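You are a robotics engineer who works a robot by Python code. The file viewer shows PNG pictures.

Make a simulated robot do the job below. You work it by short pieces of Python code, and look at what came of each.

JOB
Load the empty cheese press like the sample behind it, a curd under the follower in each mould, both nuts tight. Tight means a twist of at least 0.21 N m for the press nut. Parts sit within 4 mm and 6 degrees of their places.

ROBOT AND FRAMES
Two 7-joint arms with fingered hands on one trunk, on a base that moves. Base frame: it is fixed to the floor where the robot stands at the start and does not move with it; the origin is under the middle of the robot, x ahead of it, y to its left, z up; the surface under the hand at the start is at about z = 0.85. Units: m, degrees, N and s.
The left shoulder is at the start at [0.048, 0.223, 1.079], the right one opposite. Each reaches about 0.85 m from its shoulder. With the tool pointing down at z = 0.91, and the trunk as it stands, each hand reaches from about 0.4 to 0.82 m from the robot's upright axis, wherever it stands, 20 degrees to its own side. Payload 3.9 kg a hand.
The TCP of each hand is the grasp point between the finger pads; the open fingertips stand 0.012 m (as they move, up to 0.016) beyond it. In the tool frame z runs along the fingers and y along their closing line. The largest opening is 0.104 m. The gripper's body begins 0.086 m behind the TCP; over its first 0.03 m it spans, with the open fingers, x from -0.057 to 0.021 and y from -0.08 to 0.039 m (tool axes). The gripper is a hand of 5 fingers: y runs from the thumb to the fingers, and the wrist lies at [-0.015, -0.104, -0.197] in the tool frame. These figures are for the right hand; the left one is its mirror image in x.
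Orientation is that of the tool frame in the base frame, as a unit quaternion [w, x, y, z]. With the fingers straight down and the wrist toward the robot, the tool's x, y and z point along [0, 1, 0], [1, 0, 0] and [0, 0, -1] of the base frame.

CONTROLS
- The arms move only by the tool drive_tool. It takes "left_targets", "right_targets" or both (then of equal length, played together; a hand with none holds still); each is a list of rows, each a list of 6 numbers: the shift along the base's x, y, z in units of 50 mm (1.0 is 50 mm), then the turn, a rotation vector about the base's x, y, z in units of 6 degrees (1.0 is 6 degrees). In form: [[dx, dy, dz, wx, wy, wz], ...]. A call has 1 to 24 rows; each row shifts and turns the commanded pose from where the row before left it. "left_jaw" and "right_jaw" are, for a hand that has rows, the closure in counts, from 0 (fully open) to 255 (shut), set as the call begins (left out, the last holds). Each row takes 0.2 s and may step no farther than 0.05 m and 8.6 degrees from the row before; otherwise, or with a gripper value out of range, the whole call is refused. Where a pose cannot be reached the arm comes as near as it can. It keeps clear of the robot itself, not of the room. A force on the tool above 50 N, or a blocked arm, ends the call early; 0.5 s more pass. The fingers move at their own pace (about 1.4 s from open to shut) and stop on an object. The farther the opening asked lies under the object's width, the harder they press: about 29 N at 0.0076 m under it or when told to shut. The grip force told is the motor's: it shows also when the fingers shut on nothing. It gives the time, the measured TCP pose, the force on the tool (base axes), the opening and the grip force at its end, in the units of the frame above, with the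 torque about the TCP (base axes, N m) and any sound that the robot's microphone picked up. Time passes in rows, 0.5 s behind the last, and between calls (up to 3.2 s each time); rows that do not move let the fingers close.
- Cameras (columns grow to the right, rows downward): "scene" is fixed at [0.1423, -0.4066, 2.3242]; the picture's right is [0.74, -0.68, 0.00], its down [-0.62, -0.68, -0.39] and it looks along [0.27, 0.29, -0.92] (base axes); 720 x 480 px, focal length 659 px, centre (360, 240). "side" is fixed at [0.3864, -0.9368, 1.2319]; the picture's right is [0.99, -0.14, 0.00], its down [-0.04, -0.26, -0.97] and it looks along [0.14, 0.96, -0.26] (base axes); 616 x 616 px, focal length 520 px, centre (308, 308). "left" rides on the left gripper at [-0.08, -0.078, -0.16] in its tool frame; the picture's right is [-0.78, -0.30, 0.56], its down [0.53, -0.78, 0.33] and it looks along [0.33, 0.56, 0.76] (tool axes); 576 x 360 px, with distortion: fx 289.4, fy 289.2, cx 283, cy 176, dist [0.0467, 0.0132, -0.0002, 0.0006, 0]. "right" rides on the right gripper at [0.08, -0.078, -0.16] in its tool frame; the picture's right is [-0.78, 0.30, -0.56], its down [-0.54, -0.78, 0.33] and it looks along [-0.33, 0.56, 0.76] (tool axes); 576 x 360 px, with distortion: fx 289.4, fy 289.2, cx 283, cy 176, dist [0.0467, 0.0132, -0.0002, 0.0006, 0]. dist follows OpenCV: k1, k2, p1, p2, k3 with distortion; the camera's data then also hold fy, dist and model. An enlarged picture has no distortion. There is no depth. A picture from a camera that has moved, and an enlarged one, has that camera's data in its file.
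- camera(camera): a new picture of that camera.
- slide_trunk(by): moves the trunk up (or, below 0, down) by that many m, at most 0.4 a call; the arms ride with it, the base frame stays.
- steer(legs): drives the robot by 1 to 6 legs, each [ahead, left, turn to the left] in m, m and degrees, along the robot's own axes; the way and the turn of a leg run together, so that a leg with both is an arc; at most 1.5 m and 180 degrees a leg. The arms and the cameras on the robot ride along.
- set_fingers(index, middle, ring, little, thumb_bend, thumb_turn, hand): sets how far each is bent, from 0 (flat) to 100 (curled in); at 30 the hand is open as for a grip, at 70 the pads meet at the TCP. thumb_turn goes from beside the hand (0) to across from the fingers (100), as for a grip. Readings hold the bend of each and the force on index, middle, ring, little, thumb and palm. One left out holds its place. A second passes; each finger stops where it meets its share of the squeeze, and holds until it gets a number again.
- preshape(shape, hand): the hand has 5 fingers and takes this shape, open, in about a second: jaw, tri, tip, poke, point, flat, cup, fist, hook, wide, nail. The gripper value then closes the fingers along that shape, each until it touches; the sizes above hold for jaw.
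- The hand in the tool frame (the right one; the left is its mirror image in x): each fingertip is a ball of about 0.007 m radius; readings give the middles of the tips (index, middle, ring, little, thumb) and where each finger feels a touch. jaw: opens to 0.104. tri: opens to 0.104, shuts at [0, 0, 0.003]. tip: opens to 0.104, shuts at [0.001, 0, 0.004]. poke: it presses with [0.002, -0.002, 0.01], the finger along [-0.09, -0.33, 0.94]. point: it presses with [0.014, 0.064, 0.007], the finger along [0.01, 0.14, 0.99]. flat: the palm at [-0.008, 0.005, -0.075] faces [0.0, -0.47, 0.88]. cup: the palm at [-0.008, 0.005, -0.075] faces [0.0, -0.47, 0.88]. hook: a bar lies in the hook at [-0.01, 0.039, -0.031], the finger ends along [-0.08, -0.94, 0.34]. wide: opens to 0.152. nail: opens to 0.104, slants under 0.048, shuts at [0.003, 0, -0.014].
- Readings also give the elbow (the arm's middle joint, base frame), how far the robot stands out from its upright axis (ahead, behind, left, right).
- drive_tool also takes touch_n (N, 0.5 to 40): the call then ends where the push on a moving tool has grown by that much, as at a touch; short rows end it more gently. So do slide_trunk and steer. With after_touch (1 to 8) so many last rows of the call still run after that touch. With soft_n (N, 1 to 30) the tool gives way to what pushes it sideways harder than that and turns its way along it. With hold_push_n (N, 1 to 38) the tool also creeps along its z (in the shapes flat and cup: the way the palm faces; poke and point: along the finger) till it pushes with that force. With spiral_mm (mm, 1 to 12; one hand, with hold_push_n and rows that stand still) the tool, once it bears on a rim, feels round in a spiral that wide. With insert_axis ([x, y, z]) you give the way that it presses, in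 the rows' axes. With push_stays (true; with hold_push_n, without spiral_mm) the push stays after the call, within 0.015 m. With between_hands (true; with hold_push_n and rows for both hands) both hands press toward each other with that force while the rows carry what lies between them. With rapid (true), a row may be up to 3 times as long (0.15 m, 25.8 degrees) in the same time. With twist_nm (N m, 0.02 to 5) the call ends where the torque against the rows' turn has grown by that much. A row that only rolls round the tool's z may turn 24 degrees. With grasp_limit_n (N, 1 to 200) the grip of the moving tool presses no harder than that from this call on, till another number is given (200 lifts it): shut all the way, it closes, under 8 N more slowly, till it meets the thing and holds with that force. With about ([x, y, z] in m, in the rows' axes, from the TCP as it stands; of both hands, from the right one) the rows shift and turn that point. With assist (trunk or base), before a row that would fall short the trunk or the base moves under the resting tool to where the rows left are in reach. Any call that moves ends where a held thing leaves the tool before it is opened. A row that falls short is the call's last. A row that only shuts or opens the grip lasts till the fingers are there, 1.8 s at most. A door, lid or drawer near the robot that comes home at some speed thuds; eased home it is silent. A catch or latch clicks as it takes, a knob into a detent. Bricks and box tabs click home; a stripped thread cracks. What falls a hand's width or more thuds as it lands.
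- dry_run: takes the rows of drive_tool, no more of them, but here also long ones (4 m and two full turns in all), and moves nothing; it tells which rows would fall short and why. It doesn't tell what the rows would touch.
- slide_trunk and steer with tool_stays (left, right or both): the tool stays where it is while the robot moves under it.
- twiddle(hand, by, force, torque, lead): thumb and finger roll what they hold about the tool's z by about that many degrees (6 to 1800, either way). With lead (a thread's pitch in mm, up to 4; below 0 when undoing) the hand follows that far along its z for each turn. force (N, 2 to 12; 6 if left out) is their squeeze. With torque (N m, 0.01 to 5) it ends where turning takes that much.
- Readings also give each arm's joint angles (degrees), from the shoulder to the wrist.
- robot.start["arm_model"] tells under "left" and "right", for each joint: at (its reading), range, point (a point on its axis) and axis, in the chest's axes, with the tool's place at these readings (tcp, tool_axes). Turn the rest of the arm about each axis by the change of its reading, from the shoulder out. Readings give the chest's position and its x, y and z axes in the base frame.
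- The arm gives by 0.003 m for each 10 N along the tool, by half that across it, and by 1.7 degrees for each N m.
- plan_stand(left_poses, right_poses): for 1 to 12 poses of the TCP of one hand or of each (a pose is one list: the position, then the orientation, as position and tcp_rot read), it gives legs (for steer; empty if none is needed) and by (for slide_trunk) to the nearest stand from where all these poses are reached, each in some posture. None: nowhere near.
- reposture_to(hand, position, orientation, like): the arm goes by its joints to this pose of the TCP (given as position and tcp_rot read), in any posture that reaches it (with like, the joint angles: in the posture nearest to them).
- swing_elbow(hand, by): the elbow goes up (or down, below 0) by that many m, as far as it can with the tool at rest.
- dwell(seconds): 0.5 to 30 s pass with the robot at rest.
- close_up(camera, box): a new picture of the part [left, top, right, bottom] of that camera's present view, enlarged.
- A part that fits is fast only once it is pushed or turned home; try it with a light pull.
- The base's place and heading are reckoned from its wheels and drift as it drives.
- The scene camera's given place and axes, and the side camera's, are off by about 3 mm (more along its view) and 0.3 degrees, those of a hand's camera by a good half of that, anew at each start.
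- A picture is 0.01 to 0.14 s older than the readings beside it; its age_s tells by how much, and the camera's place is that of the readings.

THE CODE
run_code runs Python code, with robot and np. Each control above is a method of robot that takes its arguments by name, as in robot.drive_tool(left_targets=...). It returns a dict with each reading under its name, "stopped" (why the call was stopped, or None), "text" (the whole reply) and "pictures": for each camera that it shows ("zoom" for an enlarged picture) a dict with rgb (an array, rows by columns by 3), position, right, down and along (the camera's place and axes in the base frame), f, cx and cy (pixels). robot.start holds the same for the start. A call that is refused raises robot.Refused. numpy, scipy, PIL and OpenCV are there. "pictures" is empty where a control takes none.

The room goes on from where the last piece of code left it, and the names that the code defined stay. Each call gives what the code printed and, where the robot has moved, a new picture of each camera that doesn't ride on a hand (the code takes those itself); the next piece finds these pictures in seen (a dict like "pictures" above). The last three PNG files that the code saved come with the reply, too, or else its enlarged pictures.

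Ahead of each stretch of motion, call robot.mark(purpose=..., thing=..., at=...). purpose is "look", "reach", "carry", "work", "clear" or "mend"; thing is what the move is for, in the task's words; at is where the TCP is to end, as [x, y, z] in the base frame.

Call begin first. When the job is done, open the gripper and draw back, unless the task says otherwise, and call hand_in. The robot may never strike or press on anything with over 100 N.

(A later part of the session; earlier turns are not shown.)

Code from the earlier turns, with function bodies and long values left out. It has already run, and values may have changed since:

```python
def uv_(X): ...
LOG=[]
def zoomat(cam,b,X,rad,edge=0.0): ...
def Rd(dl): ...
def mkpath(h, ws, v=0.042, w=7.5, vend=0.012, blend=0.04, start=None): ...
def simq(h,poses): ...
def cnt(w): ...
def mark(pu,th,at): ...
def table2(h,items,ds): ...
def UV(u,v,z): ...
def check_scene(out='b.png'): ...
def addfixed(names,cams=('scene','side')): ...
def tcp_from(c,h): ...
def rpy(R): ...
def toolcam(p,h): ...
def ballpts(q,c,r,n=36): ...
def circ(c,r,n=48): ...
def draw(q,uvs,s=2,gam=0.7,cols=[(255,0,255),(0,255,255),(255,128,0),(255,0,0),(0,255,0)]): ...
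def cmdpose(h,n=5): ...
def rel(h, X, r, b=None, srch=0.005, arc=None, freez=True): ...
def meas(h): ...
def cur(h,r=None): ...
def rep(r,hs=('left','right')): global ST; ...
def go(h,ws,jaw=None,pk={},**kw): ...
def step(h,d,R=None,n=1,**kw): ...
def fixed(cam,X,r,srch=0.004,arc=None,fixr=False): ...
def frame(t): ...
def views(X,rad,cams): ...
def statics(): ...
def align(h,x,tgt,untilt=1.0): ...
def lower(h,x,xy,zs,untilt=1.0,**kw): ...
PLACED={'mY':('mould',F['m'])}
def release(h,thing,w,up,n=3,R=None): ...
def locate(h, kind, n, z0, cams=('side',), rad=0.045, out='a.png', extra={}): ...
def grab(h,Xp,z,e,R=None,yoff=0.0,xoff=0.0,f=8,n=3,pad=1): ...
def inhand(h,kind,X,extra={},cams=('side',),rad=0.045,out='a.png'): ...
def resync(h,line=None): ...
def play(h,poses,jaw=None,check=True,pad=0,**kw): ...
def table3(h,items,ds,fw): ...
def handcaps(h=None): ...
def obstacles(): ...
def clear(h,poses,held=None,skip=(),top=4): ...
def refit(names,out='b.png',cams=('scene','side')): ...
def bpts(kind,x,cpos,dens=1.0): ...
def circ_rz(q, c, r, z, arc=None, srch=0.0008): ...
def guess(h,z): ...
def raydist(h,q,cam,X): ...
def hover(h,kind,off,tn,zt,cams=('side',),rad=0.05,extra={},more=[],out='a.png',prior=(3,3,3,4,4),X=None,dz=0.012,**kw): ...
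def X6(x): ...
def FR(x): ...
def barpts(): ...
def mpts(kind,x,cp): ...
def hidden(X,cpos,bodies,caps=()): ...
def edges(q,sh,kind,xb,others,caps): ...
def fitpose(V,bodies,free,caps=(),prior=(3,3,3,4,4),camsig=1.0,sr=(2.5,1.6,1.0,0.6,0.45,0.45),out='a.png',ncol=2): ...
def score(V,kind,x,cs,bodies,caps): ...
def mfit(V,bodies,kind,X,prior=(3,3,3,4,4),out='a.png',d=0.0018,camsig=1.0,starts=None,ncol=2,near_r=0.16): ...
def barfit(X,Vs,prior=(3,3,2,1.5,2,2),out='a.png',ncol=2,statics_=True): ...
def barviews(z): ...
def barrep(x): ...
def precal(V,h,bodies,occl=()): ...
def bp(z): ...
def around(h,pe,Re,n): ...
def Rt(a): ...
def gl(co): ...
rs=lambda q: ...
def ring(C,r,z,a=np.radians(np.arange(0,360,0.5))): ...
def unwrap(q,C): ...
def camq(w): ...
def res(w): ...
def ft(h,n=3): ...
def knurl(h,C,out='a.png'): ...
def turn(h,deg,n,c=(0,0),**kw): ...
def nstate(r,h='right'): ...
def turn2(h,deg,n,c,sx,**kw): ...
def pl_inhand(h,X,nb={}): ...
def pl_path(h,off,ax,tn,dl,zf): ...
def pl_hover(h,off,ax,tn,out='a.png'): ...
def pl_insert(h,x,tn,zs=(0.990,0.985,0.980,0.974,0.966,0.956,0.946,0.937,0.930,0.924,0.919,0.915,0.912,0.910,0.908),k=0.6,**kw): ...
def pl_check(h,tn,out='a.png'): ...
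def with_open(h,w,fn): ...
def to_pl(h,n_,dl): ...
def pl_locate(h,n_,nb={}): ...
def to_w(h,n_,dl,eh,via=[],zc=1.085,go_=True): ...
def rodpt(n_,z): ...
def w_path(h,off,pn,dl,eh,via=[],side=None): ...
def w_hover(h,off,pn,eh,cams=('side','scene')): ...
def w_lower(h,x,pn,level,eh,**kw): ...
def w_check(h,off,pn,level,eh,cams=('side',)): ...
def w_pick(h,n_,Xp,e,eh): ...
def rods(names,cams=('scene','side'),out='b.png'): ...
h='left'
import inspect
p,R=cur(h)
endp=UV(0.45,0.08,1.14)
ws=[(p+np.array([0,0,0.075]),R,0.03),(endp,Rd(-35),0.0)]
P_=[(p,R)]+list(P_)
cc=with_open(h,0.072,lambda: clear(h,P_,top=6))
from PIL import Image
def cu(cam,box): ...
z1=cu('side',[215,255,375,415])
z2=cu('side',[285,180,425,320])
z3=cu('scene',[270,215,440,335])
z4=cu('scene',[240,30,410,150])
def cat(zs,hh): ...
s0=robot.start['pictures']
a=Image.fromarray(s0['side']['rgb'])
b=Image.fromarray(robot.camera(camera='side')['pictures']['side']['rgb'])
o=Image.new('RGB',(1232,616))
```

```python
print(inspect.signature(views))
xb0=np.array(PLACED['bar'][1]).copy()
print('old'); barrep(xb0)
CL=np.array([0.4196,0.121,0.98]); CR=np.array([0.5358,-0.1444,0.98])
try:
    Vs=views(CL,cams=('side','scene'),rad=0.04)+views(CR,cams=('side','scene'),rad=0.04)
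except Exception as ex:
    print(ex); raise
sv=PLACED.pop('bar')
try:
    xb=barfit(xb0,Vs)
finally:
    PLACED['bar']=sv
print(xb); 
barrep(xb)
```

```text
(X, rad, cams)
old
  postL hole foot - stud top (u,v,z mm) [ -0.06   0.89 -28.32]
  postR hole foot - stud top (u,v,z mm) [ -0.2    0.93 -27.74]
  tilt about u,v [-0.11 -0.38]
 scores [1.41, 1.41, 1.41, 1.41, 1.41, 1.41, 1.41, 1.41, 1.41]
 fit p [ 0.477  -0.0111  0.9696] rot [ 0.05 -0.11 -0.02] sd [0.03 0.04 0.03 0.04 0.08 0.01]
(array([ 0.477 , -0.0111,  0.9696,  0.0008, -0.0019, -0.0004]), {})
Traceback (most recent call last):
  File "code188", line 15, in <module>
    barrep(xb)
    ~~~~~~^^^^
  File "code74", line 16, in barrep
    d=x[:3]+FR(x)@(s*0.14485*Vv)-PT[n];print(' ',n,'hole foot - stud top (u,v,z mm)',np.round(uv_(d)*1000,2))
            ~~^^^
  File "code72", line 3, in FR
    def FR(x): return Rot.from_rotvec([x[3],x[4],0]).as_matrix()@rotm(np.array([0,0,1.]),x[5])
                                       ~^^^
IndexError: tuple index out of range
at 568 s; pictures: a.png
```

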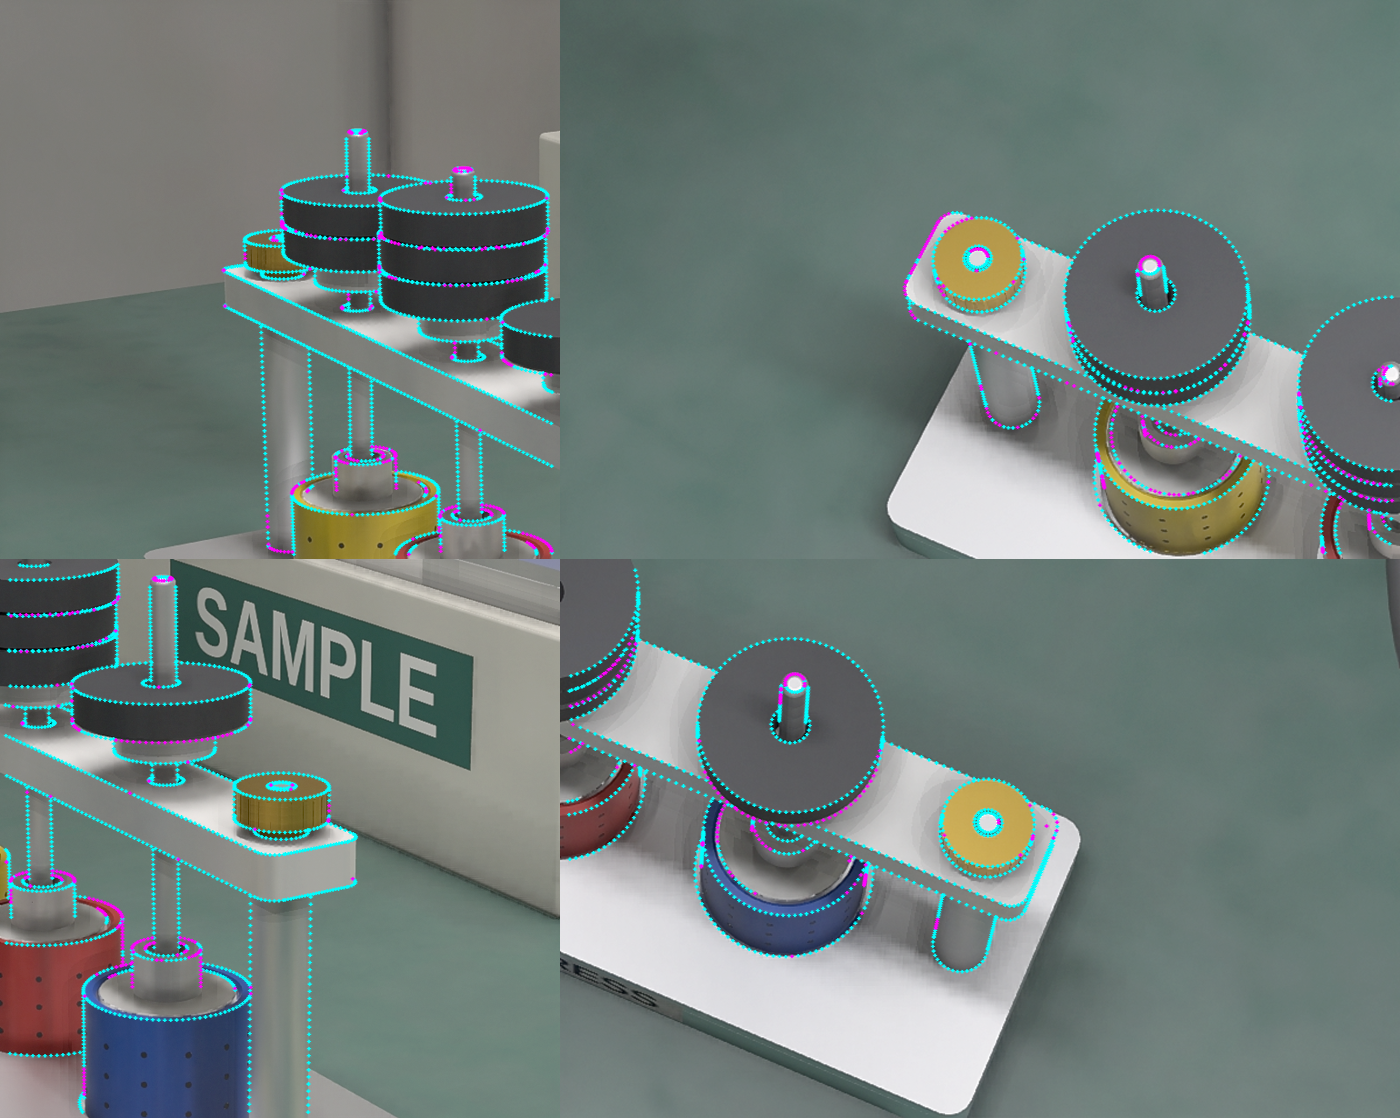

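```python
barrep(xb[0])
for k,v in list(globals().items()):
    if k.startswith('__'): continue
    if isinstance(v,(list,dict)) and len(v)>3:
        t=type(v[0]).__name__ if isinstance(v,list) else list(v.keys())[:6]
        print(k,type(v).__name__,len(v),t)
```

```text
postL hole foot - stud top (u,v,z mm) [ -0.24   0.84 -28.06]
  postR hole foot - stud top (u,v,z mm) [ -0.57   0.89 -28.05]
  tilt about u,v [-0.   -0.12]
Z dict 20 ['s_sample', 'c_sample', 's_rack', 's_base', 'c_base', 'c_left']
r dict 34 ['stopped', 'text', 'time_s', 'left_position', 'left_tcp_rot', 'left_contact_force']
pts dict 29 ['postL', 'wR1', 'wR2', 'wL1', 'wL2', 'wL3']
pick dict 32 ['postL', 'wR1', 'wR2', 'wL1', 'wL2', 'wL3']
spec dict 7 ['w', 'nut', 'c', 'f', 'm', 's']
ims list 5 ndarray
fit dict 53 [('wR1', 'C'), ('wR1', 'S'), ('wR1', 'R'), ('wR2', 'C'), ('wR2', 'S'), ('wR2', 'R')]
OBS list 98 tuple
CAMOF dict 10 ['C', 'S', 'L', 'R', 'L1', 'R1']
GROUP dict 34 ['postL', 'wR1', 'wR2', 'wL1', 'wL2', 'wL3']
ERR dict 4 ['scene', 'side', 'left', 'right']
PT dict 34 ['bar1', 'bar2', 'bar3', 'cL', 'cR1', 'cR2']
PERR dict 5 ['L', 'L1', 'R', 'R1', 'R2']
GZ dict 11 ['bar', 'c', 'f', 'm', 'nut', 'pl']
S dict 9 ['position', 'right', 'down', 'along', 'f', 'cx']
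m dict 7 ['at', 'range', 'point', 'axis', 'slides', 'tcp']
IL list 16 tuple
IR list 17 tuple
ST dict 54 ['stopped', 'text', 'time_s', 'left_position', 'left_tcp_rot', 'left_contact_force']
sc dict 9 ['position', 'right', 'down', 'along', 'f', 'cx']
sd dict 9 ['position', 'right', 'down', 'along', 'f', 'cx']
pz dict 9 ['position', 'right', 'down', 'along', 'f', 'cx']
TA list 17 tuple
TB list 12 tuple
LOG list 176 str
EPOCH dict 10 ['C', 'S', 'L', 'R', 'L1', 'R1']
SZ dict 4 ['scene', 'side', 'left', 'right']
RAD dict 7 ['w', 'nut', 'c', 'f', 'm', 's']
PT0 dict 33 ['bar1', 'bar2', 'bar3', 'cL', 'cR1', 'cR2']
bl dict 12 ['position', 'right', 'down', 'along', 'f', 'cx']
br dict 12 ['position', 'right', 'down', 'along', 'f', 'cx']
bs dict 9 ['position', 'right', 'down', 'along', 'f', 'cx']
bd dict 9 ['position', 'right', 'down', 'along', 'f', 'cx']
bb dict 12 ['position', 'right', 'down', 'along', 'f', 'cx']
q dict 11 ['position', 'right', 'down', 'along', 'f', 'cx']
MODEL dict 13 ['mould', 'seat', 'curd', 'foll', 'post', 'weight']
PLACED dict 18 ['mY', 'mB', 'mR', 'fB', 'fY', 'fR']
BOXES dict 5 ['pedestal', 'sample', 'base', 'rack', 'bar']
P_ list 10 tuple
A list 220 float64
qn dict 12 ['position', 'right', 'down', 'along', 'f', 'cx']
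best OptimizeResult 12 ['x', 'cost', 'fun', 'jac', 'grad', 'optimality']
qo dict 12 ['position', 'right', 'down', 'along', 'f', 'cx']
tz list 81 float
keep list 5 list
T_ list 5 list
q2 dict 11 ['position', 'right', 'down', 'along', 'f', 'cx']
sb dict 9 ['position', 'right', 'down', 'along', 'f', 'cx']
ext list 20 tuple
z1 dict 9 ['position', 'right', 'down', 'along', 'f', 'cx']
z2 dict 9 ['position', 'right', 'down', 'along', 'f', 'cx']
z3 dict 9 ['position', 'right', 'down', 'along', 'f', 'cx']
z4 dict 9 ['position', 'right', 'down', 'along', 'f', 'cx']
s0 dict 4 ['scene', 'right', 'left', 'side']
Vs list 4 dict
at 568 s; pictures: none, as the robot has not moved
```

```python
import re
print(LOG[-1][:1500])
print('-----')
for i,t in enumerate(LOG):
    ms=re.findall(r'torque[^\[]*\[([^\]]*)\]',t)
    vals=[]
    for mm in ms:
        try: vals.append([float(a) for a in mm.split(',')])
        except: pass
    if any(len(v)==3 and abs(v[2])>0.14 for v in vals):
        print(i,vals,t[:140].replace('\n',' | '))
```

```text
time_s: 567.8
left_position: [0.3802, 0.2517, 1.1401]
left_tcp_rot: [-0.001, 0.776, 0.631, 0.0]
left_contact_force: [0.3, 0.5, -0.1]
left_ft_torque: [0.0, 0.02, -0.02]
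left_grip_width: 0.0736
left_grasp_force: 0.2
left_shape: tri
left_bend: [42.0, 42.0, 95.0, 96.0, 42.0, 99.0]
left_finger forces: [0.1, 0.0, 0.1, 0.0, 0.1, 0.0]
left_fingertips: [[-0.009, 0.043, 0.0039], [0.0087, 0.0431, 0.0042], [0.0247, -0.0064, -0.0563], [0.0368, -0.0079, -0.0612], [0.0, -0.0444, 0.0027]]
left_joint angles: [91.2, 67.2, -59.1, 119.0, 88.0, -83.8, 26.7]
left_elbow: [0.0671, 0.4509, 1.1975]
right_position: [0.6682, -0.2314, 1.1614]
right_tcp_rot: [0.001, 0.649, 0.761, 0.0]
right_contact_force: [0.3, -0.4, -0.1]
right_ft_torque: [0.0, 0.02, 0.01]
right_grip_width: 0.0735
right_grasp_force: 0.1
right_shape: tri
right_bend: [42.0, 43.0, 95.0, 96.0, 41.0, 99.0]
right_finger forces: [0.0, 0.1, 0.0, 0.1, 0.0, 0.1]
right_fingertips: [[0.0088, 0.0429, 0.0039], [-0.0085, 0.0428, 0.0044], [-0.0241, -0.0068, -0.0567], [-0.0364, -0.009, -0.062], [0.0001, -0.0448, 0.0027]]
right_joint angles: [104.3, 47.6, -78.4, 83.9, -107.8, 83.3, -140.4]
right_elbow: [0.3772, -0.4682, 1.2445]
left joints allow a turn about the tool's z of: [180.0, -160.0]
trunk travel left (down, up): [-0.305, 0.086]
robot x, y, heading: [0.029, -0.0925, 13.3]
stands out: [0.656, 0.364, 0.594, 0.523]
chest position: [0.012, -0.0942, 1.1901]
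chest axes: [[0.9718, 0.2338, -0.0295], [-0.2339, 0.9723, -0.0003], [0.0286, 0.0072, 0.9996]]
-----
80 [[-0.01, 0.0, 0.18], [0.01, -0.02, -0.05]] time_s: 260.3 | left_position: [0.4185, 0.1208, 0.9974] | left_tcp_rot: [-0.001, 0.994, 0.113, 0.001] | left_contact_force: [-5.8, -3.0, -0.5] | lef
88 [[0.02, -0.01, 0.25], [0.0, -0.03, 0.03]] time_s: 281.3 | left_position: [0.4218, 0.1226, 0.9961] | left_tcp_rot: [0.0, 0.902, 0.432, 0.002] | left_contact_force: [-0.2, 2.3, 0.1] | left_ft_
89 [[0.0, -0.01, 0.29], [-0.01, -0.02, -0.01]] time_s: 282.1 | left_position: [0.4218, 0.1225, 0.9963] | left_tcp_rot: [-0.001, 0.927, 0.375, 0.0] | left_contact_force: [-1.4, 2.1, -0.7] | left_f
106 [[-0.03, 0.0, 0.01], [0.13, -0.18, -0.2]] time_s: 374.5 | left_position: [0.3912, 0.2321, 0.9004] | left_tcp_rot: [-0.001, 0.874, 0.486, 0.001] | left_contact_force: [0.5, 0.1, -0.1] | left_
113 [[-0.02, 0.02, -0.01], [0.01, -0.08, 0.2]] time_s: 386.5 | left_position: [0.3903, 0.2316, 0.9004] | left_tcp_rot: [-0.001, 0.874, 0.486, 0.001] | left_contact_force: [-0.6, 0.4, 0.0] | left_
118 [[0.0, 0.01, 0.0], [0.05, -0.02, 0.19]] time_s: 392.5 | left_position: [0.39, 0.2342, 0.8989] | left_tcp_rot: [0.0, 0.874, 0.487, 0.001] | left_contact_force: [0.6, -0.1, -0.1] | left_ft_t
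122 [[0.0, -0.02, -0.01], [0.02, -0.06, 0.15]] time_s: 397.1 | left_position: [0.391, 0.2329, 0.8994] | left_tcp_rot: [0.0, 0.874, 0.486, 0.0] | left_contact_force: [0.9, 0.8, -0.3] | left_ft_tor
128 [[0.01, -0.09, 0.31], [-0.01, 0.01, 0.03]] time_s: 411.7 | left_position: [0.5377, -0.1431, 0.9968] | left_tcp_rot: [-0.002, 0.919, 0.395, 0.003] | left_contact_force: [0.1, 1.9, -0.2] | left
at 568 s; pictures: none, as the robot has not moved
```

Request:
hand_in()

```text
Handed in.
```

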